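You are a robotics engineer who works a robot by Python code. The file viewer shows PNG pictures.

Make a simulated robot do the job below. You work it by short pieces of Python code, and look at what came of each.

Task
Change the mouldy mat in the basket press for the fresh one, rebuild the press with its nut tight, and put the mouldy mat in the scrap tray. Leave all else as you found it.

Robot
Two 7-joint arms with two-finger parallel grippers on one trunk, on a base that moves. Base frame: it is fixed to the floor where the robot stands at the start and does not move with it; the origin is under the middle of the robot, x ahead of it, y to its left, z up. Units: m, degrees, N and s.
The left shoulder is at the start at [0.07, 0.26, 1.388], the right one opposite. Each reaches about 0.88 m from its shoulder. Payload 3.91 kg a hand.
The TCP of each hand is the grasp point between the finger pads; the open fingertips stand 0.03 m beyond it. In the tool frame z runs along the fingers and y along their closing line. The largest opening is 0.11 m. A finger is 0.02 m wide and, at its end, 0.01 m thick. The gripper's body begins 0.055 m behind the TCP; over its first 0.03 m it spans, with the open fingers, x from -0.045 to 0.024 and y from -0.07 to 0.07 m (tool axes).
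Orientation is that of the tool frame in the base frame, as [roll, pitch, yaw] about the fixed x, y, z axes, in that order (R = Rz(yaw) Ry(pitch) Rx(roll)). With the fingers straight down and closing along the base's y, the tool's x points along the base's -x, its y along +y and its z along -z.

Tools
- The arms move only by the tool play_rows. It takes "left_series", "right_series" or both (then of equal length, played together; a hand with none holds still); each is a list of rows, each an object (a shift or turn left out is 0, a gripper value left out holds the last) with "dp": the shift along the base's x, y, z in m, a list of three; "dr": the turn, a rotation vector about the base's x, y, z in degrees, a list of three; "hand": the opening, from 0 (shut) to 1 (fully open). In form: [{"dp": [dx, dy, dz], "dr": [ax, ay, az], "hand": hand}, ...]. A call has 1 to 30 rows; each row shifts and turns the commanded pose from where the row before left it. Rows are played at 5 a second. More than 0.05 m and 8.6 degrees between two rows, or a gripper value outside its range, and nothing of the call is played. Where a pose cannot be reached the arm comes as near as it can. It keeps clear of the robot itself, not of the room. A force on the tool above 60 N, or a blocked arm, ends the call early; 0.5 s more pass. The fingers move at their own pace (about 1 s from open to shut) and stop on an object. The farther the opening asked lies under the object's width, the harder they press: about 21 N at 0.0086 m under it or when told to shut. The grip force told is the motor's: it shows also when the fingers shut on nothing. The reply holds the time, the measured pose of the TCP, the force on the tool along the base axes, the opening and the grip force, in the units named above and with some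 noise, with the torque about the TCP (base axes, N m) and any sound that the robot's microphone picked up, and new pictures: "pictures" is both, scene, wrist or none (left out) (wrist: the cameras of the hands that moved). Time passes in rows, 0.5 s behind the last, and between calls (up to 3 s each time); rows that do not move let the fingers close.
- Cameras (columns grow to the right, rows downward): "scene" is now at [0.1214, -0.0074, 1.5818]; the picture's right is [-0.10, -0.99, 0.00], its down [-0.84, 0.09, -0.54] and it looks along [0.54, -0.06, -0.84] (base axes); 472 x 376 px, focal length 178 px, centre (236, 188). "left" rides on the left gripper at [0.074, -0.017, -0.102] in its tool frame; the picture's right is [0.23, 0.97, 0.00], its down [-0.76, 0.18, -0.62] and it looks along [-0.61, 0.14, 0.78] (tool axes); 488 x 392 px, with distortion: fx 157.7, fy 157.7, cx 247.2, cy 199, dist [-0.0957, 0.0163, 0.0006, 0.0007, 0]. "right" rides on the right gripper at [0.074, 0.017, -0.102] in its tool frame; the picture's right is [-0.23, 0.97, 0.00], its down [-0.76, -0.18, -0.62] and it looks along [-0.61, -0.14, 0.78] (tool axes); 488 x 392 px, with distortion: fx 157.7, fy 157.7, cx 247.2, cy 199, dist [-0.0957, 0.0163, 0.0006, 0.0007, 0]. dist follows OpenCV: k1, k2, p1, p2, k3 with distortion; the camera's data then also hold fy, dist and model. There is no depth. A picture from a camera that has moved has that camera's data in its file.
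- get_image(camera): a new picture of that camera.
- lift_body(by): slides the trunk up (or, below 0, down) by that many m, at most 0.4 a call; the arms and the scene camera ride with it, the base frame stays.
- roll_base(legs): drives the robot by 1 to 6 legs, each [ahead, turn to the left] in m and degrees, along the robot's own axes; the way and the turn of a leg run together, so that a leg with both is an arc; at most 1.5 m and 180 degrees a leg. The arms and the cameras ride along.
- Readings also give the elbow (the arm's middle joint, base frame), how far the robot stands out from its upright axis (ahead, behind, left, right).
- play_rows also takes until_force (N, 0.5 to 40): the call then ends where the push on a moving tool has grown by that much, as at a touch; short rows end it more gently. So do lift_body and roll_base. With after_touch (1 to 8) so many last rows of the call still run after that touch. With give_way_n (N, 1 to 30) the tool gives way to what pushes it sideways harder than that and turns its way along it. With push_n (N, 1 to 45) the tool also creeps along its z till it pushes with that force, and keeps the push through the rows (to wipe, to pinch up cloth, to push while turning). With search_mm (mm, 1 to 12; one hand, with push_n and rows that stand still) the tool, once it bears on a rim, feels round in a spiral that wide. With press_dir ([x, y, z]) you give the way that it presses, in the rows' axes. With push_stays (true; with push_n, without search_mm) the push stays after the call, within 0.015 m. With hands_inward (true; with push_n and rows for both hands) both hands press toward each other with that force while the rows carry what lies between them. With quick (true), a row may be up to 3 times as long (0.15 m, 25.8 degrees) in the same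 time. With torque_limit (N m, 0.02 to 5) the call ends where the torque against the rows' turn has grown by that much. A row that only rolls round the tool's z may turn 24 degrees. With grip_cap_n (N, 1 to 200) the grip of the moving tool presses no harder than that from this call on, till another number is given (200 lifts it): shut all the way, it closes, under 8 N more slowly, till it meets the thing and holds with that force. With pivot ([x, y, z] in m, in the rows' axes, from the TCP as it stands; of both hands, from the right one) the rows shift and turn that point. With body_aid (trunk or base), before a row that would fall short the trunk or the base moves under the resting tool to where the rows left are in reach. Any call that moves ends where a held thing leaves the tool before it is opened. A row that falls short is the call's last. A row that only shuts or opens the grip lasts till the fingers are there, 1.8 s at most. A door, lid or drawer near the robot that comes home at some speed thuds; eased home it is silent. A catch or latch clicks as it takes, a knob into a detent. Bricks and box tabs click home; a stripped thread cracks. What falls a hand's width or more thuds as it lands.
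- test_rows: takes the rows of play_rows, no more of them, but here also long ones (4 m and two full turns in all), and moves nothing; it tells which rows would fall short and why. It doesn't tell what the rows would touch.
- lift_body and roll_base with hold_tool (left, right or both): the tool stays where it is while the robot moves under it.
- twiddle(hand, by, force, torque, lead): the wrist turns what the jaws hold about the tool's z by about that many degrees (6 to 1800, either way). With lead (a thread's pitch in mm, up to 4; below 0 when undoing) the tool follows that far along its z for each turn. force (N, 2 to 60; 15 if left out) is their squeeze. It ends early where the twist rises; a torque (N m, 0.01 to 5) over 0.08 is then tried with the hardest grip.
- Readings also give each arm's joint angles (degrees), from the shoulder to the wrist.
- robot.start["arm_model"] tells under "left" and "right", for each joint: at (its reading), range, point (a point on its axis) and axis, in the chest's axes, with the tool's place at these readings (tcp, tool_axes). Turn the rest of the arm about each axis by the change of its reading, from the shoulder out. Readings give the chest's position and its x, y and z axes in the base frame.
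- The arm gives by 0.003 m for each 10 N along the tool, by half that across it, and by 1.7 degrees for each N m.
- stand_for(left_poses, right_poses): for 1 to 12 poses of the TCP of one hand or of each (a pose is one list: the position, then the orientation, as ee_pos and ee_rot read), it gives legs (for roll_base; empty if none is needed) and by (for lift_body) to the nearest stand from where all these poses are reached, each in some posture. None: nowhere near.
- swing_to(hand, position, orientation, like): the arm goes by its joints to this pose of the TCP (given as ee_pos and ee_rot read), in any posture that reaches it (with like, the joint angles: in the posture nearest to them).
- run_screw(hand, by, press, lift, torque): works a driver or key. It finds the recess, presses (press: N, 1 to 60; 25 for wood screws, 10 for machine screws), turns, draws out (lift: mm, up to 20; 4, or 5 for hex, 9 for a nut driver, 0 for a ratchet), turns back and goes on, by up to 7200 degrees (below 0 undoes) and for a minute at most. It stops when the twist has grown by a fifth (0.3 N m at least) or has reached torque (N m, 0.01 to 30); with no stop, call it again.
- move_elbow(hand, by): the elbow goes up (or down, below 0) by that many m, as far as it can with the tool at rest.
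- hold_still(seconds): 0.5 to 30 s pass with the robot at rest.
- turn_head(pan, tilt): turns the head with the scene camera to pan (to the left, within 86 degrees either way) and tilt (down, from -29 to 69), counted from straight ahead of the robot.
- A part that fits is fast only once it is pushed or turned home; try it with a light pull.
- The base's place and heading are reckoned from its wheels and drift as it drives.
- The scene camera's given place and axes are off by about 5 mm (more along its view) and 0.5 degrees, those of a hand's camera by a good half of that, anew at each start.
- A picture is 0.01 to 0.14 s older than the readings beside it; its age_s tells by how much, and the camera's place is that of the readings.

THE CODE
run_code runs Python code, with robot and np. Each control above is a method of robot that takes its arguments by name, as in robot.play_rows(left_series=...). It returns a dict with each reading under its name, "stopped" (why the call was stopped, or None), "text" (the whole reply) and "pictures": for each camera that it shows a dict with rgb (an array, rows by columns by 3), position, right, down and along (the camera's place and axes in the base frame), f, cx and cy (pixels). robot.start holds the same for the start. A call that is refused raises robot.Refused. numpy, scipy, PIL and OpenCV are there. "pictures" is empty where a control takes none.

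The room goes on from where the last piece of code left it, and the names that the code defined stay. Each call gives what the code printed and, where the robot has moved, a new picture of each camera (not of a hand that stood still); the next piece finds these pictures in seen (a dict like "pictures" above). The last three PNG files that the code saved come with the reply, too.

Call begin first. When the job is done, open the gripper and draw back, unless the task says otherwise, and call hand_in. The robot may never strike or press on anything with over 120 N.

Request:
begin()

```text
The code runs in /workdir/runs/start0.
clock: 0.0
left_ee_pos: [0.6139, 0.236, 0.9853]
left_ee_rot: [179.9, 0.1, 180.0]
left_contact_force: [0.6, -0.5, 0.2]
left_ft_torque: [0.03, -0.02, 0.01]
left_opening: 0.1101
left_finger_force: 0.0
left_joint angles: [38.9, -7.0, 19.0, 69.7, -48.4, -113.1, 35.1]
left_elbow: [0.3305, 0.2251, 1.1141]
right_ee_pos: [0.3682, -0.118, 1.0166]
right_ee_rot: [-180.0, 0.1, 180.0]
right_contact_force: [0.7, -0.5, -0.7]
right_ft_torque: [-0.04, 0.0, 0.02]
right_opening: 0.1099
right_finger_force: 0.0
right_joint angles: [81.4, 16.2, -103.7, 123.5, -81.0, -15.7, -163.0]
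right_elbow: [0.4365, -0.3366, 1.324]
trunk travel left (down, up): [-0.898, 0.042]
robot x, y, heading: [0.0027, -0.0009, -0.1]
stands out: [0.667, 0.284, 0.337, 0.408]
chest position: [0.0002, 0.0004, 1.3877]
chest axes: [[1.0, 0.0, -0.0002], [0.0, 1.0, 0.0], [0.0002, 0.0, 1.0]]
head pan, tilt: [-6.0, 57.3]
at 0 s; pictures: scene, right, left
```

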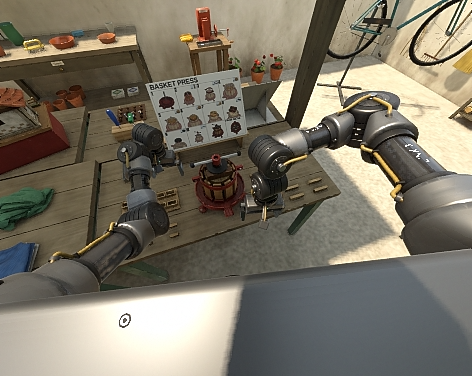

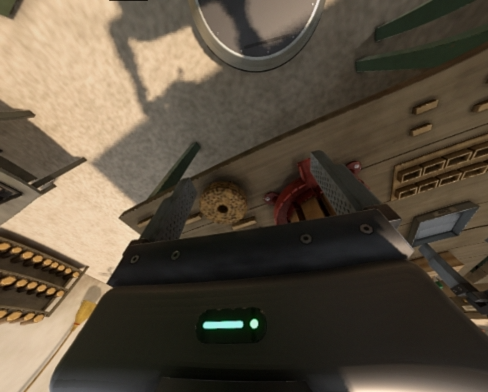

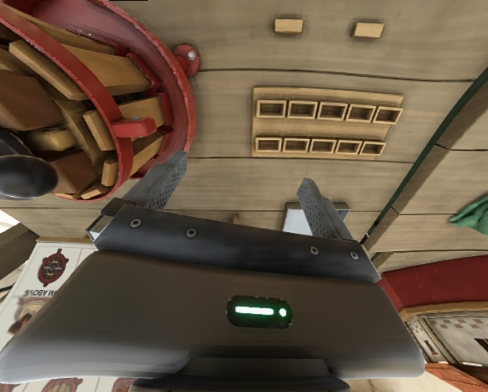

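```python
import numpy as np, cv2
from PIL import Image
print(robot.start.keys())
print(robot.start['text'])
print(robot.start['arm_model'])
p=robot.start['pictures']
for k in p: print(k,{a:b for a,b in p[k].items() if a!='rgb'})
def crop(img,x0,y0,x1,y1,s,name):
    im=Image.fromarray(img[y0:y1,x0:x1]).resize((int((x1-x0)*s),int((y1-y0)*s)),Image.BICUBIC); im.save(name)
crop(p['scene']['rgb'],100,50,350,250,5,'a.png')
```

```text
dict_keys(['stopped', 'text', 'clock', 'left_ee_pos', 'left_ee_rot', 'left_contact_force', 'left_ft_torque', 'left_opening', 'left_finger_force', 'left_joint angles', 'left_elbow', 'right_ee_pos', 'right_ee_rot', 'right_contact_force', 'right_ft_torque', 'right_opening', 'right_finger_force', 'right_joint angles', 'right_elbow', 'trunk travel left (down, up)', 'robot x, y, heading', 'stands out', 'chest position', 'chest axes', 'head pan, tilt', 'pictures', 'arm_model'])
clock: 0.0
left_ee_pos: [0.6139, 0.236, 0.9853]
left_ee_rot: [179.9, 0.1, 180.0]
left_contact_force: [0.6, -0.5, 0.2]
left_ft_torque: [0.03, -0.02, 0.01]
left_opening: 0.1101
left_finger_force: 0.0
left_joint angles: [38.9, -7.0, 19.0, 69.7, -48.4, -113.1, 35.1]
left_elbow: [0.3305, 0.2251, 1.1141]
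right_ee_pos: [0.3682, -0.118, 1.0166]
right_ee_rot: [-180.0, 0.1, 180.0]
right_contact_force: [0.7, -0.5, -0.7]
right_ft_torque: [-0.04, 0.0, 0.02]
right_opening: 0.1099
right_finger_force: 0.0
right_joint angles: [81.4, 16.2, -103.7, 123.5, -81.0, -15.7, -163.0]
right_elbow: [0.4365, -0.3366, 1.324]
trunk travel left (down, up): [-0.898, 0.042]
robot x, y, heading: [0.0027, -0.0009, -0.1]
stands out: [0.667, 0.284, 0.337, 0.408]
chest position: [0.0002, 0.0004, 1.3877]
chest axes: [[1.0, 0.0, -0.0002], [0.0, 1.0, 0.0], [0.0002, 0.0, 1.0]]
head pan, tilt: [-6.0, 57.3]
{'left': {'at': [38.95, -6.99, 18.98, 69.72, -48.45, -113.11, 35.15], 'range': [[-66.0, 170.0], [-23.0, 147.0], [-147.0, 147.0], [2.0, 144.0], [-84.0, 84.0], [-115.0, 115.0], [-172.0, 172.0]], 'point': [[0.0697, 0.1878, 0.0001], [0.0697, 0.2601, 0.0001], [0.1406, 0.2463, -0.0875], [0.3295, 0.2241, -0.2745], [0.5551, 0.2776, -0.2424], [0.6134, 0.2365, -0.2119], [0.6135, 0.2365, -0.2669]], 'axis': [[0.0, -1.0, 0.0], [0.7776, 0.0, 0.6287], [-0.6241, 0.1217, 0.7718], [0.1805, -0.9386, 0.294], [-0.3219, 0.2261, 0.9194], [-0.5758, -0.8176, -0.0006], [-0.001, 0.0, 1.0]], 'slides': [False, False, False, False, False, False, False], 'tcp': [0.6136, 0.2365, -0.4019], 'tool_axes': [[-1.0, 0.0002, -0.001], [0.0002, 1.0, 0.0], [0.001, 0.0, -1.0]]}, 'right': {'at': [81.41, 16.22, -103.74, 123.5, -81.02, -15.74, -162.96], 'range': [[-66.0, 170.0], [-23.0, 147.0], [-147.0, 147.0], [2.0, 144.0], [-84.0, 84.0], [-115.0, 115.0], [-172.0, 172.0]], 'point': [[0.0697, -0.1878, 0.0001], [0.0697, -0.2602, 0.0001], [0.1775, -0.2919, -0.0162], [0.4362, -0.3369, -0.0627], [0.3882, -0.1119, -0.106], [0.3681, -0.1181, -0.1806], [0.3681, -0.1181, -0.2356]], 'axis': [[0.0, -1.0, 0.0], [-0.1492, 0.0, -0.9888], [0.9494, -0.2794, -0.1433],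 [0.2105, 0.228, 0.9506], [0.9203, 0.2819, -0.2714], [-0.293, 0.9561, -0.0003], [0.0, -0.0003, -1.0]], 'slides': [False, False, False, False, False, False, False], 'tcp': [0.3681, -0.1182, -0.3706], 'tool_axes': [[-1.0, 0.0001, 0.0], [0.0001, 1.0, -0.0003], [0.0, -0.0003, -1.0]]}}
scene {'position': array([ 0.1214, -0.0074,  1.5818]), 'right': array([-0.1037, -0.9946,  0.    ]), 'down': array([-0.8373,  0.0873, -0.5397]), 'along': array([ 0.5367, -0.056 , -0.8419]), 'f': 178.1, 'cx': 236.0, 'cy': 188.0, 'age_s': 0.05}
right {'position': array([ 0.2963, -0.1014,  1.12  ]), 'right': array([0.2262, 0.974 , 0.0023]), 'down': array([ 0.7613, -0.1783,  0.6234]), 'along': array([ 0.6076, -0.1393, -0.782 ]), 'f': 157.7, 'cx': 247.2, 'cy': 199.0, 'fy': 157.7, 'dist': array([-0.0957,  0.0163,  0.0006,  0.0007,  0.    ]), 'model': 'radial', 'age_s': 0.021}
left {'position': array([0.541 , 0.218 , 1.0872]), 'right': array([-2.271e-01,  9.739e-01,  7.000e-04]), 'down': array([0.7602, 0.1768, 0.6251]), 'along': array([ 0.6086,  0.1425, -0.7806]), 'f': 157.7, 'cx': 247.2, 'cy': 199.0, 'fy': 157.7, 'dist': array([-0.0957,  0.0163,  0.0006,  0.0007,  0.    ]), 'model': 'radial', 'age_s': 0.033}
at 0 s; pictures: a.png
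```

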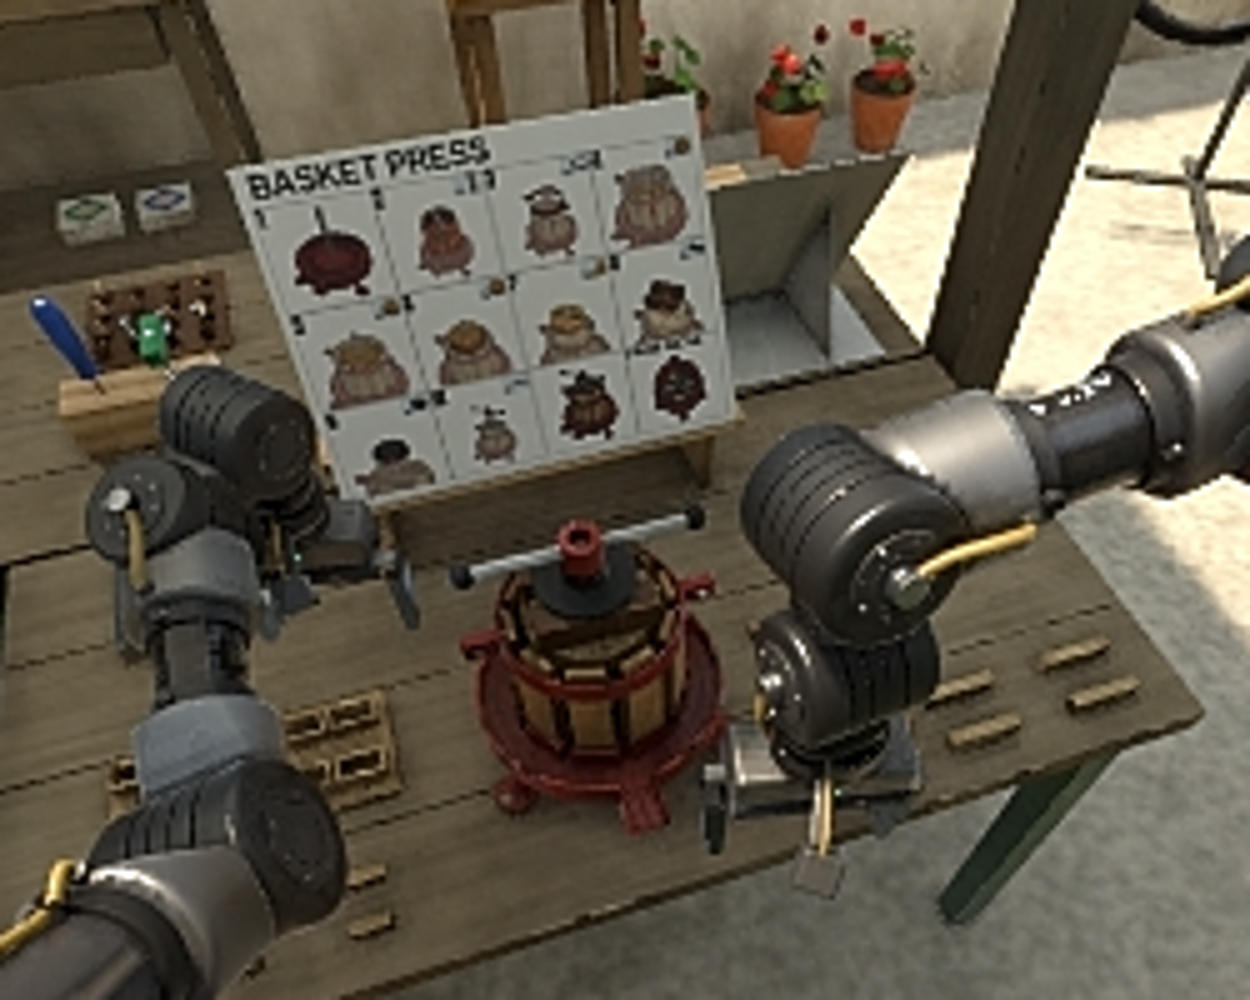

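```python
import time, datetime
from scipy.spatial.transform import Rotation as Rot
np.set_printoptions(precision=4,suppress=True)
S={'last':robot.start}
def upd(r):
    S['last']=r; return r
def pos(h): return np.array(S['last'][h+'_ee_pos'],float)
def Rm(h): return Rot.from_euler('xyz',S['last'][h+'_ee_rot'],degrees=True).as_matrix()
def eul(R): return Rot.from_matrix(R).as_euler('xyz',degrees=True)
def Rz(a): return Rot.from_euler('z',a,degrees=True).as_matrix()
def Ry(a): return Rot.from_euler('y',a,degrees=True).as_matrix()
def Rx(a): return Rot.from_euler('x',a,degrees=True).as_matrix()
RD=np.diag([-1.,1,-1])
def ray(c,u,v):
    if 'dist' in c:
        K=np.array([[c['f'],0,c['cx']],[0,c['fy'],c['cy']],[0,0,1]])
        x,y=cv2.undistortPointsIter(np.array([[[u,v]]],float),K,np.array(c['dist'],float),None,None,(cv2.TERM_CRITERIA_COUNT|cv2.TERM_CRITERIA_EPS,50,1e-9))[0,0]
    else:
        x,y=(u-c['cx'])/c['f'],(v-c['cy'])/c['f']
    d=np.array(c['along'])+x*np.array(c['right'])+y*np.array(c['down'])
    return np.array(c['position']),d/np.linalg.norm(d)
def proj(c,P):
    P=np.atleast_2d(P)-np.array(c['position'])
    z=P@np.array(c['along']); x=P@np.array(c['right'])/z; y=P@np.array(c['down'])/z
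    if 'dist' in c:
        k1,k2,p1,p2,k3=c['dist']; r2=x*x+y*y; f=1+k1*r2+k2*r2*r2+k3*r2**3
        x,y=x*f+2*p1*x*y+p2*(r2+2*x*x), y*f+p1*(r2+2*y*y)+2*p2*x*y
    return np.stack([c['cx']+c['f']*x,c['cy']+c.get('fy',c['f'])*y],-1)
def onz(c,u,v,z):
    o,d=ray(c,u,v); return o+d*(z-o[2])/d[2]
def tri(*obs):
    A=np.zeros((3,3));b=np.zeros(3);L=[]
    for c,u,v in obs:
        o,d=ray(c,u,v);M=np.eye(3)-np.outer(d,d);A+=M;b+=M@o;L.append((o,M))
    X=np.linalg.solve(A,b)
    return X,[round(float(np.linalg.norm(M@(X-o))),4) for o,M in L]
P0=robot.start['pictures']
print('foot',tri((P0['scene'],202.5,209),(P0['left'],186,59)))
print('rack corner',tri((P0['scene'],180,208),(P0['left'],253,87)))
print('rack corner',tri((P0['scene'],176.5,188.5),(P0['left'],252,156)))
print('knob',tri((P0['scene'],192,165),(P0['left'],25,177)))
print('blk',tri((P0['scene'],174,235),(P0['left'],289,25),(P0['right'],426,106)))
```

```text
foot (array([0.5318, 0.118 , 0.7716]), [0.0015, 0.0015])
rack corner (array([0.5486, 0.231 , 0.7715]), [0.001, 0.001])
rack corner (array([0.6744, 0.2606, 0.7628]), [0.0006, 0.0006])
knob (array([0.5987, 0.1199, 1.0298]), [0.0015, 0.0015])
blk (array([0.4296, 0.2716, 0.7373]), [0.0109, 0.0202, 0.0222])
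at 0 s; pictures: none, as the robot has not moved
```

```python
print('board12',tri((P0['scene'],236,127.5),(P0['left'],52,268)))
def brief(r,hs=('left','right')):
    print('t',r['clock'],'stopped:',r['stopped'])
    for h in hs:
        if h+'_ee_pos' in r: print(' ',h,r[h+'_ee_pos'],r[h+'_ee_rot'],'F',r[h+'_contact_force'],'T',r[h+'_ft_torque'],'open',r[h+'_opening'],'gf',r[h+'_finger_force'],'J',r[h+'_joint angles'])
    std=('clock','left_','right_','trunk travel','robot x','stands out','chest ','head pan','at ')
    for l in r['text'].split('\n'):
        if not l.startswith(std): print('  >',l)
def mkrows(p0,R0,p1,R1,step=0.03,astep=6,hand=None,n=None):
    dp=np.array(p1)-p0; rv=Rot.from_matrix(R1@R0.T).as_rotvec(degrees=True)
    if n is None: n=int(max(1,np.ceil(np.linalg.norm(dp)/step),np.ceil(np.linalg.norm(rv)/astep)))
    rows=[{'dp':(dp/n).tolist(),'dr':(rv/n).tolist()} for i in range(n)]
    if hand is not None:
        for r in rows: r['hand']=hand
    return rows
def play(h,rows,quiet=False,**kw):
    for i in range(0,len(rows),30):
        r=upd(robot.play_rows(**{h+'_series':rows[i:i+30]},**kw))
        if r['stopped']: break
    if not quiet or r['stopped']: brief(r,(h,))
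    return r
def goto(h,p=None,R=None,step=0.03,astep=6,hand=None,quiet=False,**kw):
    p0,R0=pos(h),Rm(h)
    return play(h,mkrows(p0,R0,p0 if p is None else p,R0 if R is None else R,step,astep,hand),quiet=quiet,**kw)
def test(h,*poses):
    p0,R0=pos(h),Rm(h);rows=[]
    for p,R in poses:
        rows+=mkrows(p0,R0,p,R,n=1);p0,R0=np.array(p),R
    r=robot.test_rows(**{h+'_series':rows}); print(r['text']); return r
def snap(cam):
    r=robot.get_image(camera=cam); return r['pictures'][cam]
def show(c,name,s=2,box=None):
    img=c['rgb']; 
    if box is None: box=(0,0,img.shape[1],img.shape[0])
    crop(img,*box,s,name)
r=goto('left',pos('left')+[-0.03,0.08,0.17])
r=goto('right',pos('right')+[0.0,-0.15,0.12])
```

```text
board12 (array([ 0.8884, -0.0879,  0.9653]), [0.0011, 0.0011])
t 0.5 stopped: None
  left [0.6131, 0.2383, 0.9875] [179.9, 0.1, 180.0] F [0.8, 0.5, 0.1] T [-0.01, -0.02, 0.01] open 0.1101 gf 0.0 J [38.9, -7.2, 19.4, 70.2, -48.5, -113.6, 34.8]
  > left hand out of reach, approached as far as the arm can: row 1 (row 1: the arm would meet the robot's body; short by 0.026 m and 0.0 degrees)
  > left joints allow a turn about the tool's z of: [0.0, -210.0]
t 2.5 stopped: None
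  right [0.3684, -0.2646, 1.1358] [-180.0, 0.1, 180.0] F [0.4, -0.2, 0.0] T [-0.01, 0.01, -0.01] open 0.1099 gf 0.0 J [98.9, 43.4, -99.6, 140.9, -82.8, 1.5, -173.0]
  > right hand out of reach, approached as far as the arm can: row 7 (row 7: joint 5, 7 at its end (1 is at the shoulder); short by 0.004 m and 0.0 degrees)
  > right joints allow a turn about the tool's z of: [340.0, 0.0]
at 3 s; pictures: scene, right
```

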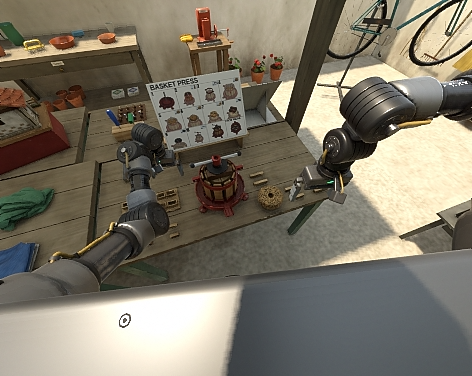

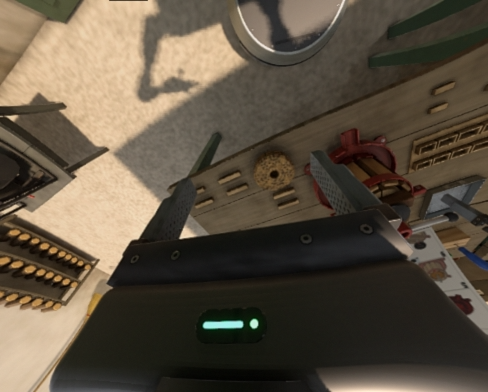

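```python
AM=robot.start['arm_model']
from scipy.optimize import least_squares
def fk_chest(h,q,allp=False):
    m=AM[h]; R=np.eye(3); t=np.zeros(3); pts=[]
    for i in range(7):
        a=np.array(m['axis'][i]);a=a/np.linalg.norm(a);p=np.array(m['point'][i])
        pts.append(R@p+t)
        Ri=Rot.from_rotvec(a*np.radians(q[i]-m['at'][i])).as_matrix()
        t=R@(p-Ri@p)+t; R=R@Ri
    P=R@np.array(m['tcp'])+t; RR=R@np.array(m['tool_axes']).T
    return (P,RR,np.array(pts)) if allp else (P,RR)
def chest():
    return np.array(S['last']['chest position']),np.array(S['last']['chest axes']).T
def fk(h,q,ch=None):
    c,A=ch or chest(); P,R,pts=fk_chest(h,q,True); return A@P+c,A@R,pts@A.T+c
def Q(h): return np.array(S['last'][h+'_joint angles'])
for h in ('left','right'):
    P,R,pts=fk(h,Q(h)); print(P,eul(R),pos(h)); print(pts)
def iks(h,p,R,n=30,ch=None,seed=0):
    rng=np.random.default_rng(seed); rg=np.array(AM[h]['range']); out=[]
    mid=rg.mean(1); half=(rg[:,1]-rg[:,0])/2
    def f(q,w):
        P,RR,_=fk(h,q,ch)
        return np.r_[(P-p)*10,Rot.from_matrix(RR@R.T).as_rotvec()*2, w*((q-mid)/half)**3]
    for k in range(n):
        q0=rg[:,0]+(rg[:,1]-rg[:,0])*(0.1+0.8*rng.random(7))
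        s=least_squares(f,q0,bounds=(rg[:,0],rg[:,1]),args=(0.02,),x_scale=50,max_nfev=60)
        if np.linalg.norm(s.fun[:6])<0.02 and not any(np.abs(s.x-o).max()<12 for o in out): out.append(s.x)
    out.sort(key=lambda q:-np.min(np.minimum(q-rg[:,0],rg[:,1]-q)))
    return out
def margin(h,q):
    rg=np.array(AM[h]['range']); return np.min(np.minimum(q-rg[:,0],rg[:,1]-q))
t=time.time()
for h,p in (('left',[0.55,0.3,1.15]),('left',[0.6,0.03,1.1]),('right',[0.6,0.0,1.1])):
    print(h,p)
    for q in iks(h,np.array(p),RD,12): print(q.round(0),margin(h,q).round(0),fk(h,q)[2][3])
print(time.time()-t)
```

```text
[0.6135 0.2391 0.9869] [-179.9731   -0.0063 -179.9906] [0.6134 0.2385 0.9876]
[[0.0703 0.1895 1.3889]
 [0.0703 0.2618 1.3888]
 [0.1411 0.2479 1.3011]
 [0.3298 0.2257 1.1139]
 [0.5551 0.2801 1.1462]
 [0.6135 0.2392 1.1769]
 [0.6135 0.2392 1.1219]]
[ 0.3683 -0.2638  1.1341] [-179.9615   -0.1011 -179.9546] [ 0.3684 -0.2646  1.1358]
[[ 0.0703 -0.1861  1.3891]
 [ 0.0703 -0.2585  1.3892]
 [ 0.1518 -0.3365  1.402 ]
 [ 0.3635 -0.4962  1.43  ]
 [ 0.3668 -0.2638  1.4016]
 [ 0.3686 -0.2637  1.3241]
 [ 0.3685 -0.2637  1.2691]]
left [0.55, 0.3, 1.15]
[ 111.   34. -122.   97.  -69.   15.  151.] 15.0 [0.3823 0.4534 1.4894]
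[ 115.  -22.  131.   99.   56.   19. -164.] 1.0 [0.4038 0.1414 1.5247]
[-66. 147.  52.  98. -63.  16. 152.] 0.0 [0.3802 0.4475 1.5057]
left [0.6, 0.03, 1.1]
[  97.   -5. -115.   61.  -71.   18.  157.] 13.0 [0.4437 0.2027 1.4248]
right [0.6, 0.0, 1.1]
[  97.   -9. -115.   56.  -72.   20.  156.] 12.0 [ 0.4383 -0.1701  1.42  ]
2.462728500366211
at 3 s; pictures: none, as the robot has not moved
```

```python
c=seen['scene']
for n,(u,v) in dict(e1=(170,249.5),e2=(340,193),e3=(285,121),mat=(270,197),spout=(229,213),footL=(202.5,209),b1=(174,225),b2=(174,235)).items(): print(n,onz(c,u,v,0.765))
for n,(u,v) in dict(bl=(169,150),br=(247,134)).items(): print(n,onz(c,u,v,0.92))
def Rfrom(z,xhint):
    z=np.array(z,float);z/=np.linalg.norm(z);x=np.array(xhint,float);x-=z*(x@z);x/=np.linalg.norm(x)
    return np.stack([x,np.cross(z,x),z],1)
Rv=Rfrom([1,0,-0.35],[0,0,1])
for h,p in (('left',[0.72,0.2,1.15]),('right',[0.72,-0.02,1.15])):
    for RR in (Rv,Rfrom([1,0,-0.6],[0,0,-1])):
        print(h,p,eul(RR))
        for q in iks(h,np.array(p),RR,12): print(q.round(0),margin(h,q).round(0),fk(h,q)[2][3])
show(c,'a.png',5,(100,50,350,250))
```

```text
e1 [0.349  0.2657 0.765 ]
e2 [ 0.5539 -0.6129  0.765 ]
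e3 [ 1.1762 -0.4714  0.765 ]
mat [ 0.5684 -0.2344  0.765 ]
spout [ 0.4989 -0.0111  0.765 ]
footL [0.5348 0.1207 0.765 ]
b1 [0.4635 0.2574 0.765 ]
b2 [0.4139 0.2534 0.765 ]
bl [0.8098 0.2664 0.92  ]
br [ 0.8884 -0.1476  0.92  ]
left [0.72, 0.2, 1.15] [180.   -70.71   0.  ]
[  54.   33.  -70.   97.   10.  -60. -115.] 47.0 [0.3477 0.4429 1.2032]
[  64.   35.  -84.   97.    6.  -61. -100.] 47.0 [0.3665 0.4548 1.2501]
[  45.   28.  -55.   97.   13.  -59. -132.] 40.0 [0.3263 0.4158 1.1544]
[ 27. -12.  -1.  96.  15. -51. 161.] 11.0 [0.2655 0.185  1.0723]
left [0.72, 0.2, 1.15] [180.      59.0362 180.    ]
[ 52.  28. -48.  94. -30. -65.  81.] 50.0 [0.354  0.4176 1.1902]
[ 40.  18. -31.  95. -14. -69.  48.] 41.0 [0.3252 0.3655 1.1271]
[ 37.  14. -26.  96.  -6. -70.  35.] 37.0 [0.316  0.3398 1.11  ]
right [0.72, -0.02, 1.15] [180.   -70.71   0.  ]
[ 71.  12. -93.  84.   1. -72. -88.] 35.0 [ 0.4263 -0.3046  1.2655]
[  65.   11.  -87.   83.   15.  -71. -107.] 34.0 [ 0.4138 -0.3012  1.2333]
[ 77.  11. -98.  83. -14. -71. -69.] 34.0 [ 0.4369 -0.2984  1.2989]
[  61.   10.  -83.   82.   25.  -70. -121.] 33.0 [ 0.4028 -0.2929  1.2091]
[ 34. -16. -32.  80.  44. -44. 165.] 7.0 [ 0.293  -0.1385  1.1061]
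right [0.72, -0.02, 1.15] [180.      59.0362 180.    ]
[ 60.   8. -64.  82. -15. -74.  79.] 31.0 [ 0.4035 -0.2853  1.2091]
[ 54.   6. -61.  82.   4. -75.  56.] 29.0 [ 0.387  -0.2713  1.1802]
[ 108.  -13. -145.   79.  -41.  -32. -172.] 0.0 [ 0.4251 -0.1553  1.4764]
at 3 s; pictures: a.png
```

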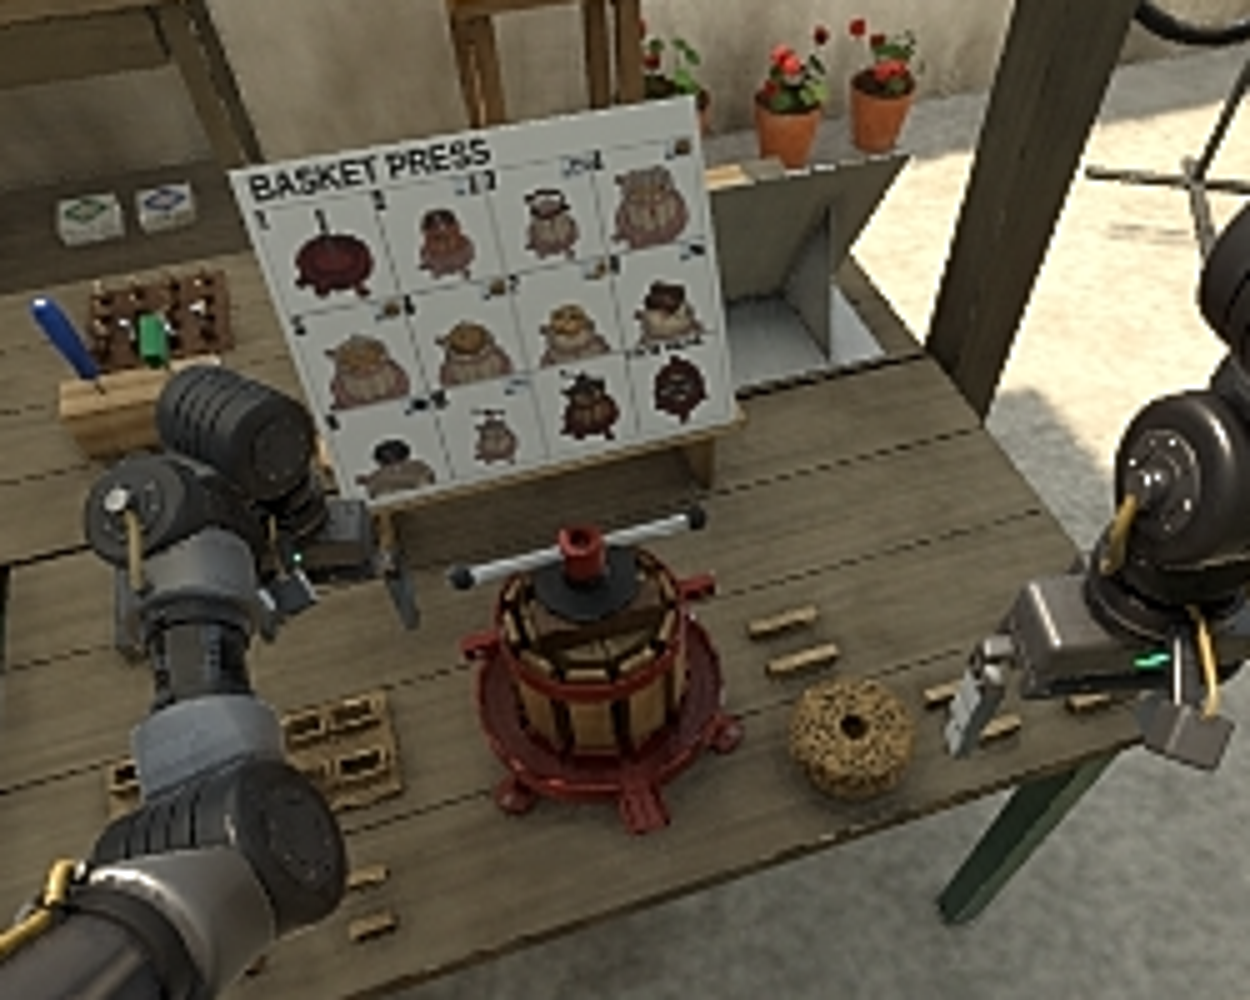

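```python
R1=Rz(13)@Rfrom([1,0,-0.75],[0,0,-1])
r=test('left',([0.62,0.26,1.02],Ry(-20)@RD),([0.64,0.26,1.15],R1))
r=goto('left',[0.62,0.26,1.02],Ry(-20)@RD)
r=goto('left',[0.64,0.26,1.15],R1)
```

```text
every row is in reach
t 3.8 stopped: None
  left [0.6201, 0.2597, 1.0188] [-179.9, 20.1, 180.0] F [0.1, 0.5, 0.0] T [0.0, 0.01, 0.01] open 0.1101 gf 0.0 J [31.9, -6.7, 20.1, 88.6, -53.4, -102.6, 34.2]
  > left joints allow a turn about the tool's z of: [10.0, -220.0]
t 5.5 stopped: None
  left [0.6405, 0.2615, 1.1517] [-179.9, 52.7, -166.9] F [0.2, -0.4, -0.1] T [0.02, -0.03, 0.0] open 0.1101 gf 0.0 J [32.4, 13.7, -9.9, 110.0, -48.8, -90.9, 70.7]
  > left joints allow a turn about the tool's z of: [260.0, -180.0]
at 6 s; pictures: scene, left
```

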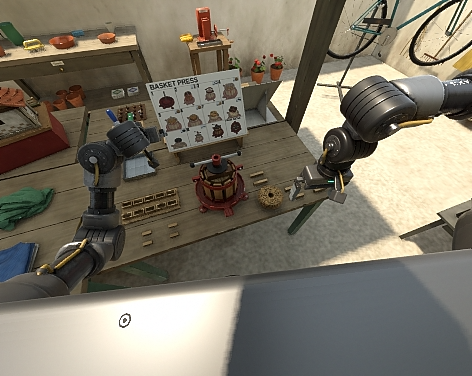

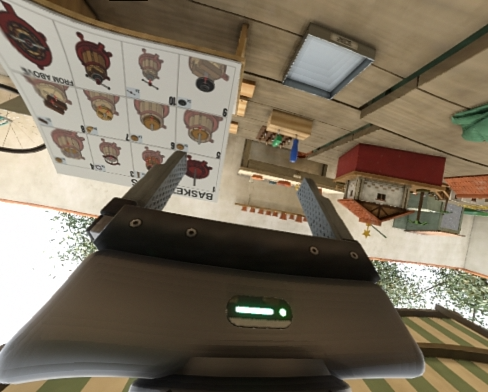

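```python
cs,cl=seen['scene'],seen['left']
show(cl,'a.png',4,(0,0,260,220))
print('TL',tri((cs,146,84),(cl,216,202)))
print('BL',tri((cs,167,149.5),(cl,245,62)))
print('cell9',tri((cs,177.5,140.5),(cl,204,85)))
print('cell12',tri((cs,236,127.5),(cl,25,42)))
print('cell4',tri((cs,230,91),(cl,68,145)))
print('cell1',tri((cs,167,102),(cl,197,168)))
for u,v in ((311,23),(377,49),(339,99),(284,82)): print(onz(cl,u,v,0.785))
```

```text
TL (array([0.9351, 0.2903, 1.1836]), [0.0011, 0.0011])
BL (array([0.7829, 0.2645, 0.9343]), [0.0104, 0.0104])
cell9 (array([0.808 , 0.2061, 0.9763]), [0.0015, 0.0015])
cell12 (array([ 0.8857, -0.0871,  0.9683]), [0.0002, 0.0002])
cell4 (array([ 0.9705, -0.0678,  1.1132]), [0.0014, 0.0014])
cell1 (array([0.9191, 0.2261, 1.1087]), [0.0002, 0.0002])
[0.7641 0.3747 0.785 ]
[0.726  0.5286 0.785 ]
[0.8871 0.6084 0.785 ]
[0.9358 0.4239 0.785 ]
at 6 s; pictures: a.png
```

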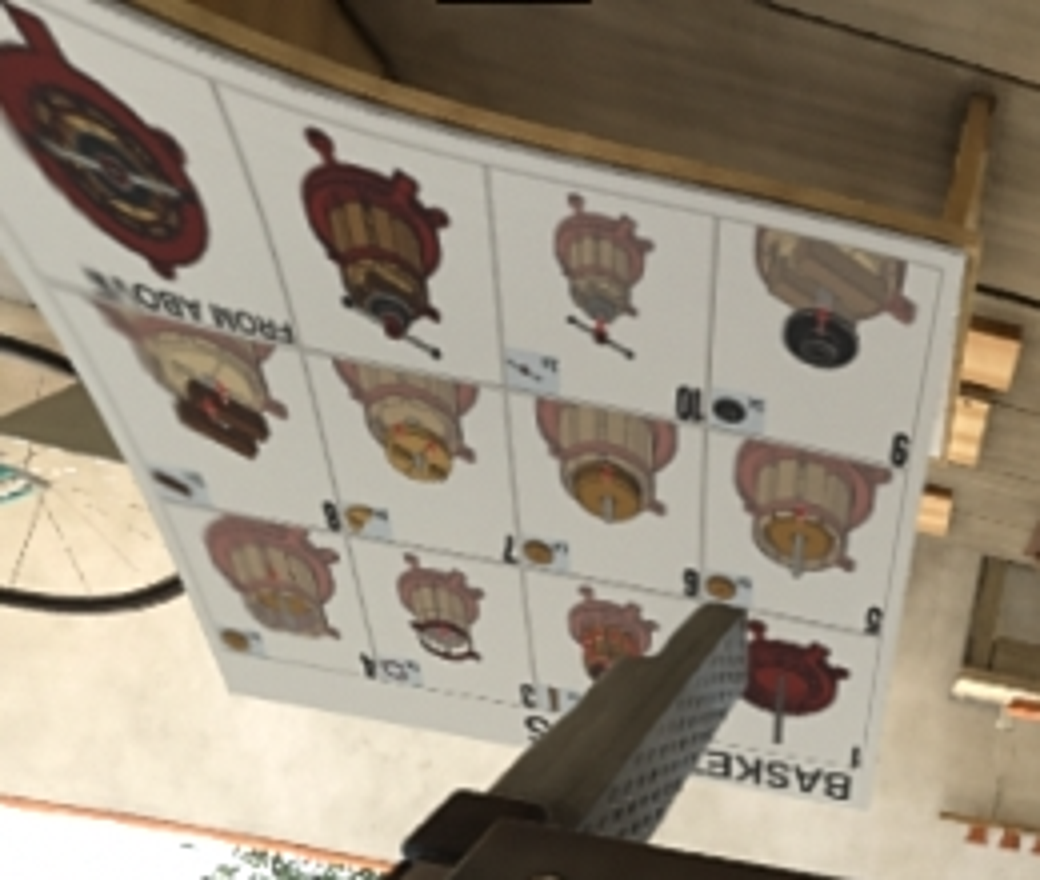

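```python
CAMT={'left':np.array([0.074,-0.017,-0.102]),'right':np.array([0.074,0.017,-0.102])}
c1=np.array([0.9191,0.2261,1.1087]);c4=np.array([0.9705,-0.0678,1.1132]);c9=np.array([0.808,0.2061,0.9763]);c12=np.array([0.8857,-0.0871,0.9683])
bc=(c1+c4+c9+c12)/4; bu=(c4-c1+c12-c9); bu/=np.linalg.norm(bu); bv=(c9-c1+c12-c4); bv-=bu*(bv@bu); bv/=np.linalg.norm(bv); bn=np.cross(bv,bu)
print(bc,bu,bv,bn)
Rb=Rfrom(-bn,bv)
def boardview(u,v,d=0.185):
    cam=bc+bu*u+bv*v+bn*d
    return cam-Rb@CAMT['left']
def rect(c,u0,u1,v0,v1,s=4000):
    U,V=np.meshgrid(np.arange(u0,u1,1/s),np.arange(v0,v1,1/s))
    P=bc+U[...,None]*bu+V[...,None]*bv
    uv=proj(c,P.reshape(-1,3)).reshape(U.shape+(2,)).astype(np.float32)
    return cv2.remap(c['rgb'],uv[...,0],uv[...,1],cv2.INTER_CUBIC)
print(boardview(-0.1,-0.03),boardview(0.1,-0.03))
r=goto('left',boardview(-0.1,-0.03),Rb,pictures='wrist')
B1=r['pictures']['left']
Image.fromarray(rect(B1,-0.23,0.05,-0.17,0.07)).save('a.png')
r=goto('left',boardview(0.1,-0.03),Rb,pictures='wrist')
B2=r['pictures']['left']
Image.fromarray(rect(B2,-0.05,0.23,-0.17,0.07)).save('b.png')
```

```text
[0.8958 0.0693 1.0416] [ 0.2148 -0.9766 -0.0058] [-0.5719 -0.1209 -0.8114] [-0.7917 -0.1776  0.5845]
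[0.8645 0.1814 1.1752] [ 0.9074 -0.0139  1.174 ]
t 8.4 stopped: None
  left [0.8651, 0.1784, 1.1732] [179.1, 54.5, -168.1] F [0.7, 0.2, 0.5] T [-0.03, -0.04, 0.01] open 0.1101 gf 0.0 J [71.6, 5.8, -53.3, 40.9, -18.6, -54.2, 71.6]
  > left joints allow a turn about the tool's z of: [330.0, -230.0]
t 9.7 stopped: None
  left [0.8799, 0.1125, 1.1737] [179.1, 54.4, -168.5] F [-0.3, 0.2, -0.4] T [0.0, 0.04, -0.02] open 0.1101 gf 0.0 J [77.1, -11.6, -43.4, 11.6, -0.7, -43.4, 50.7]
  > left hand out of reach, approached as far as the arm can: row 3 (row 3: the arm is stretched; short by 0.017 m and 0.0 degrees)
  > left joints allow a turn about the tool's z of: [230.0, -130.0]
at 10 s; pictures: scene, left, a.png, b.png
```

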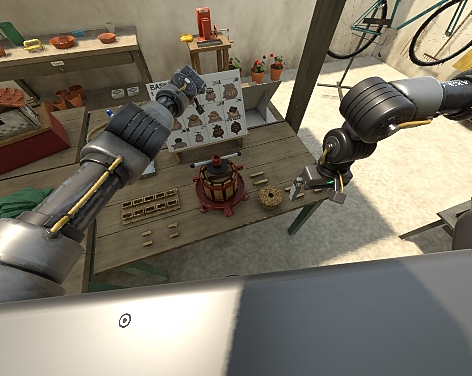

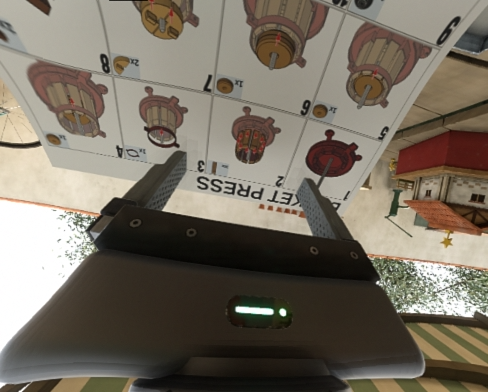

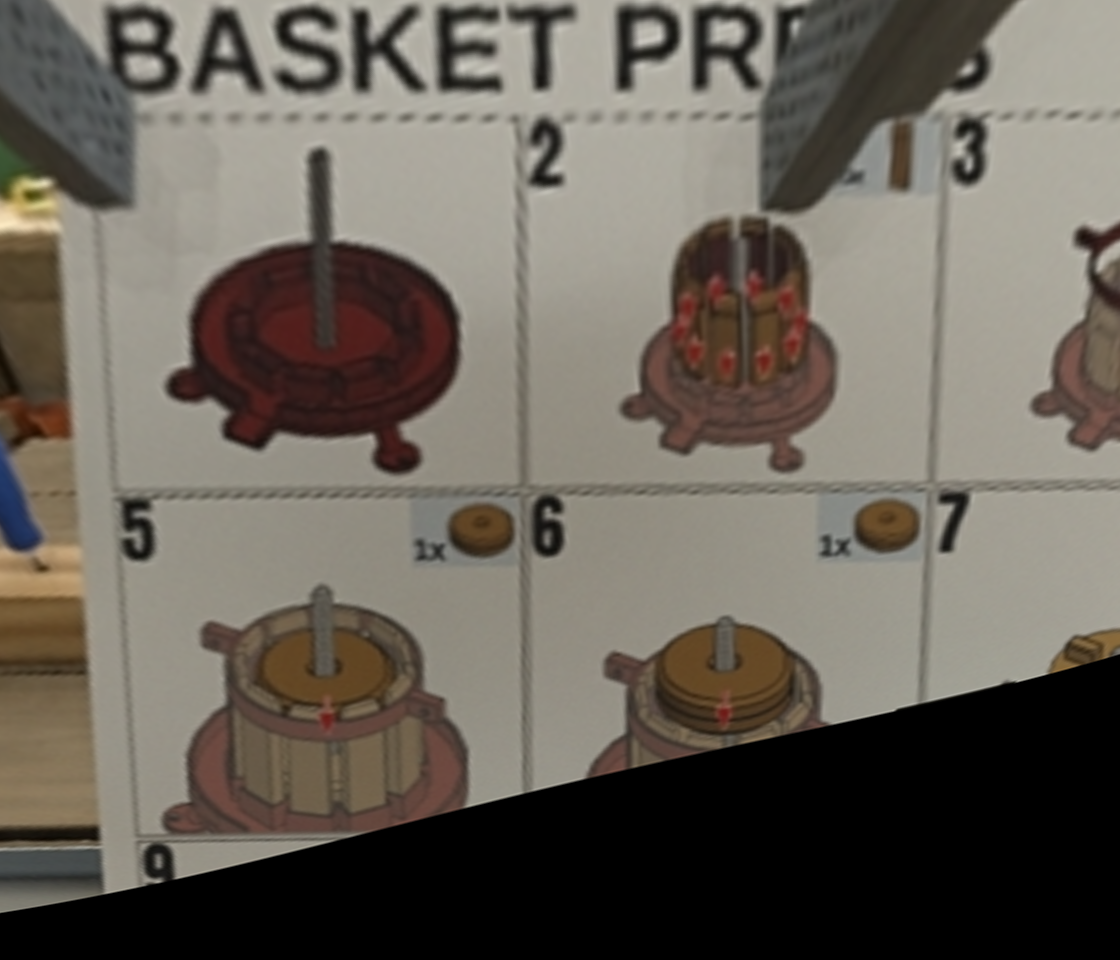

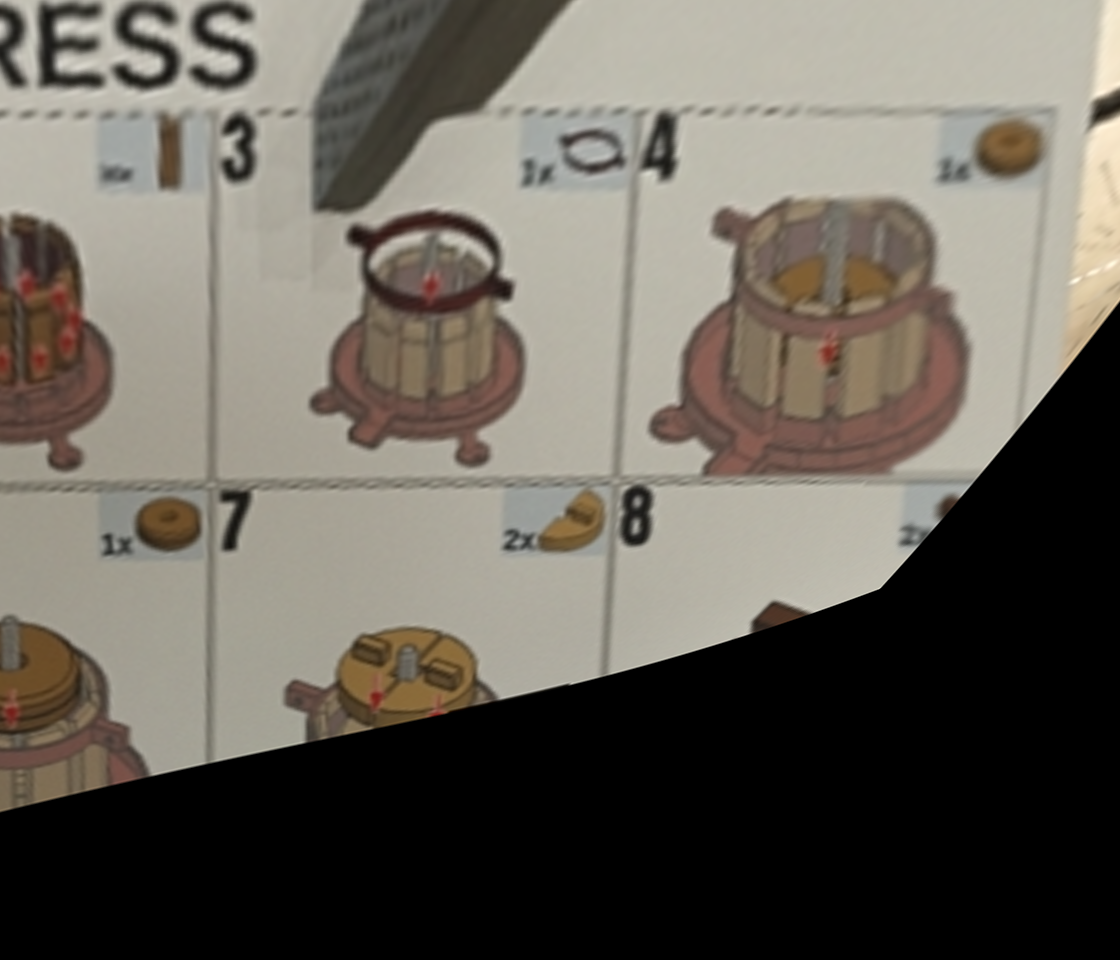

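```python
Rb2=Rfrom(-bn+0.40*bv,bv)
def boardview2(u,v,d=0.18):
    cam=bc+bu*u+bv*v+bn*d
    return cam-Rb2@CAMT['left']
print(boardview2(0.1,0.0),eul(Rb2))
r=goto('left',boardview2(0.0,0.0),Rb2,pictures='wrist')
r=goto('left',boardview2(0.1,0.0),Rb2,pictures='wrist')
B3=r['pictures']['left']
Image.fromarray(rect(B3,-0.02,0.23,-0.05,0.15)).save('a.png')
r=goto('left',boardview2(-0.1,0.01),Rb2,pictures='wrist')
B4=r['pictures']['left']
Image.fromarray(rect(B4,-0.23,0.02,-0.05,0.15)).save('b.png')
```

```text
[ 0.8855 -0.0183  1.0999] [ 179.6048   32.4303 -167.8103]
t 10.6 stopped: None
  left [0.8773, 0.1105, 1.1706] [179.4, 53.9, -168.3] F [-0.1, 0.4, -0.1] T [0.02, 0.02, 0.0] open 0.1101 gf 0.2 J [75.4, -10.8, -41.5, 15.3, 0.7, -45.6, 48.4]
  > left hand out of reach, approached as far as the arm can: row 1 (row 1: the arm is stretched; short by 0.018 m and 5.0 degrees)
  > left joints allow a turn about the tool's z of: [230.0, -140.0]
t 11.4 stopped: None
  left [0.8772, 0.109, 1.1704] [179.3, 53.5, -168.4] F [-0.4, -0.6, 0.1] T [0.02, -0.01, 0.02] open 0.1101 gf 0.1 J [76.4, -11.8, -41.3, 12.5, 0.4, -44.5, 48.5]
  > left hand out of reach, approached as far as the arm can: row 1 (row 1: the arm is stretched; short by 0.027 m and 4.0 degrees)
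  > left joints allow a turn about the tool's z of: [230.0, -130.0]
t 13.2 stopped: None
  left [0.8363, 0.1781, 1.0946] [179.7, 32.3, -167.6] F [0.0, -0.2, -0.3] T [0.01, -0.03, -0.05] open 0.1101 gf 0.0 J [72.6, -4.2, -25.6, 16.7, -13.5, -57.8, 43.8]
  > left joints allow a turn about the tool's z of: [220.0, -160.0]
at 13 s; pictures: scene, left, a.png, b.png
```

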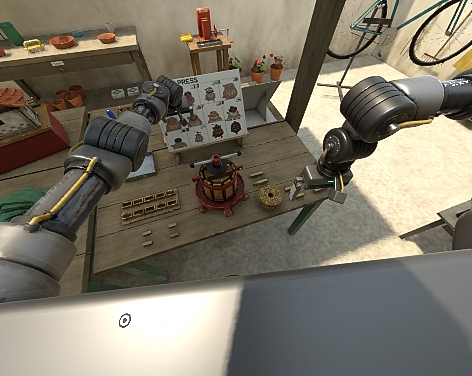

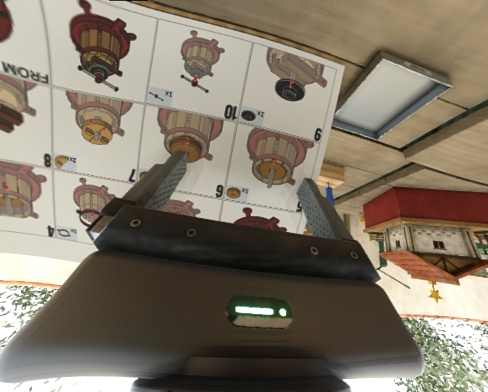

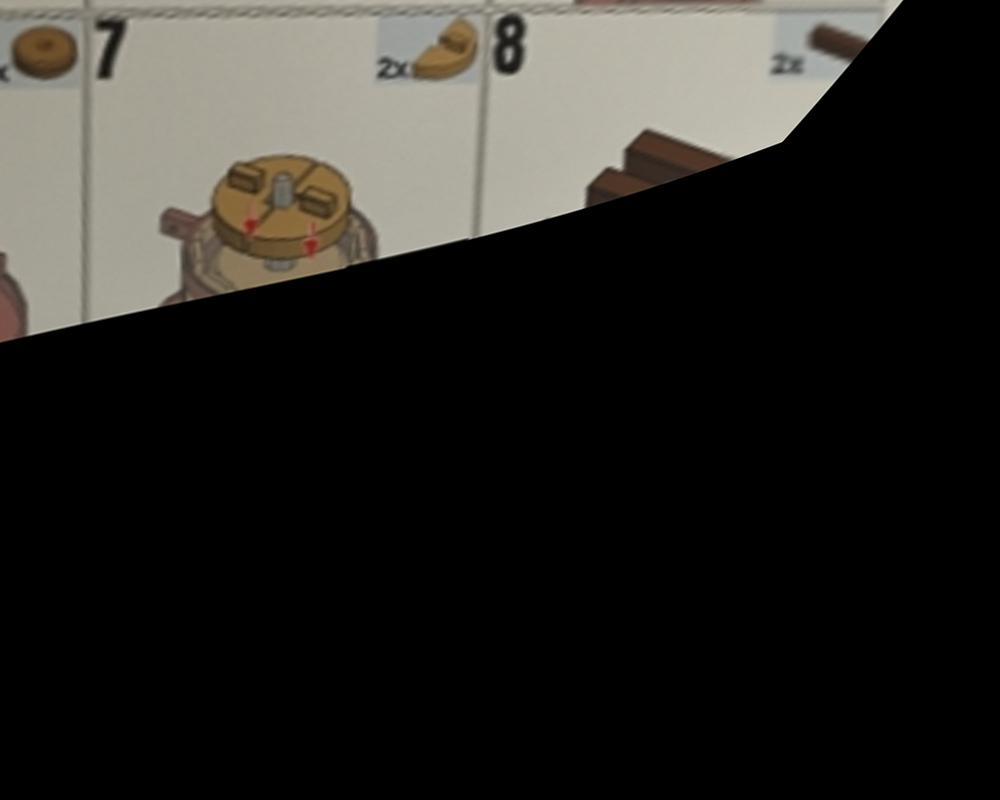

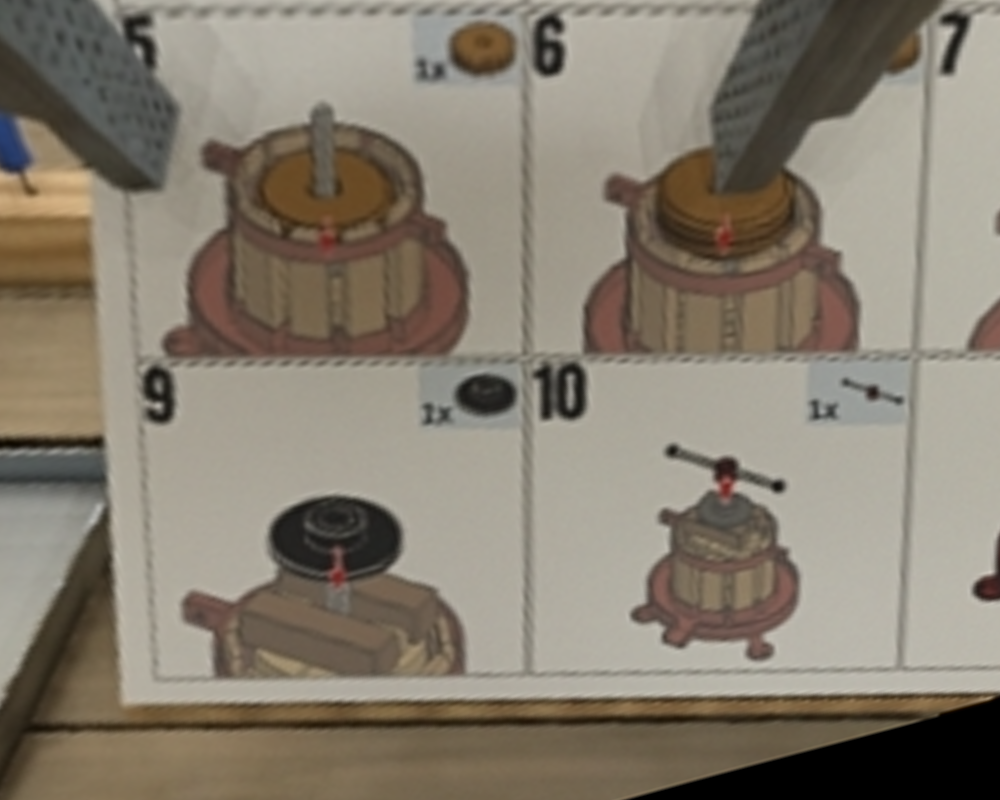

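```python
r=goto('left',[0.76,0.12,1.14],Rb2,pictures='wrist')
R3=Rz(-22)@Rb2
r=goto('left',[0.79,0.03,1.11],R3,pictures='wrist')
B5=r['pictures']['left']
Image.fromarray(rect(B5,-0.02,0.23,-0.06,0.15)).save('a.png')
```

```text
t 15.1 stopped: None
  left [0.7585, 0.1196, 1.1365] [179.8, 32.3, -167.8] F [0.2, 0.0, 0.5] T [-0.02, -0.04, 0.01] open 0.1101 gf 0.0 J [57.8, -2.2, -21.9, 60.5, -32.7, -87.7, 63.6]
  > left joints allow a turn about the tool's z of: [350.0, -210.0]
t 16.6 stopped: None
  left [0.7905, 0.029, 1.1115] [179.2, 32.5, 170.2] F [0.8, 0.6, -0.2] T [0.0, -0.01, 0.0] open 0.1101 gf 0.1 J [66.7, -8.9, -27.7, 35.3, -30.6, -64.6, 48.0]
  > left joints allow a turn about the tool's z of: [260.0, -140.0]
at 17 s; pictures: scene, left, a.png
```

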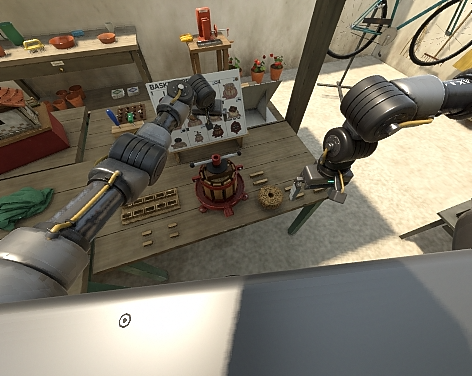

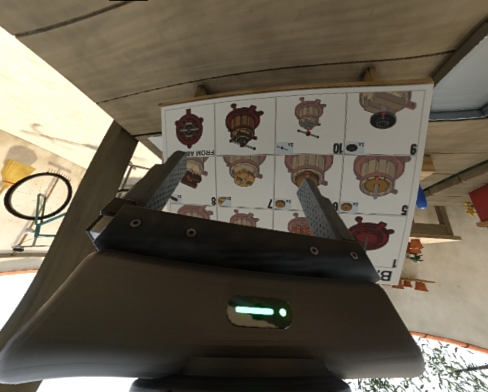

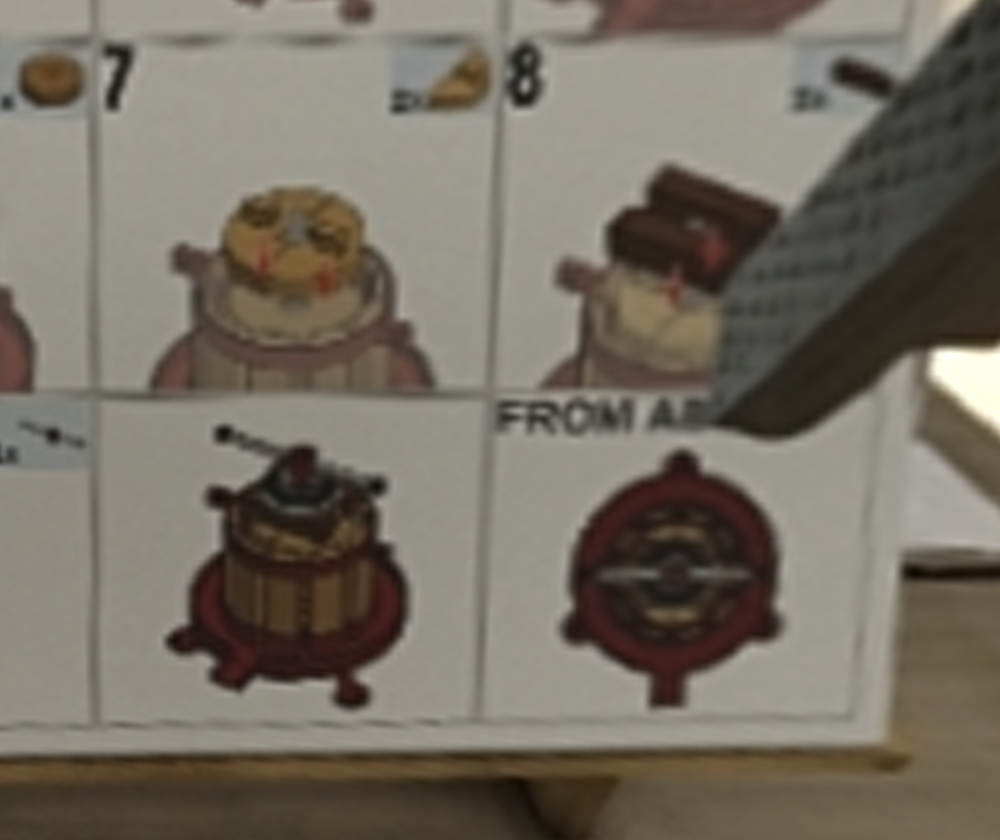

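```python
r=goto('left',[0.72,0.06,1.17],Rb2,pictures='none')
r=goto('left',[0.66,0.03,1.15],Ry(-15)@RD,pictures='wrist')
V1=r['pictures']['left']; show(V1,'a.png',3,(50,0,450,260))
```

```text
t 18.0 stopped: None
  left [0.7185, 0.061, 1.1703] [179.7, 32.4, -168.1] F [0.2, 0.7, 0.4] T [0.04, 0.0, -0.05] open 0.1101 gf 0.0 J [56.1, -8.3, -21.6, 68.8, -32.8, -98.2, 65.8]
  > left joints allow a turn about the tool's z of: [290.0, -210.0]
t 20.3 stopped: None
  left [0.6617, 0.0284, 1.1502] [-180.0, 14.8, -179.7] F [0.2, 0.4, -0.1] T [0.03, 0.03, 0.02] open 0.1101 gf 0.0 J [51.5, -14.2, -22.4, 72.5, 6.7, -111.4, 20.3]
  > left joints allow a turn about the tool's z of: [0.0, -190.0]
at 20 s; pictures: scene, left, a.png
```

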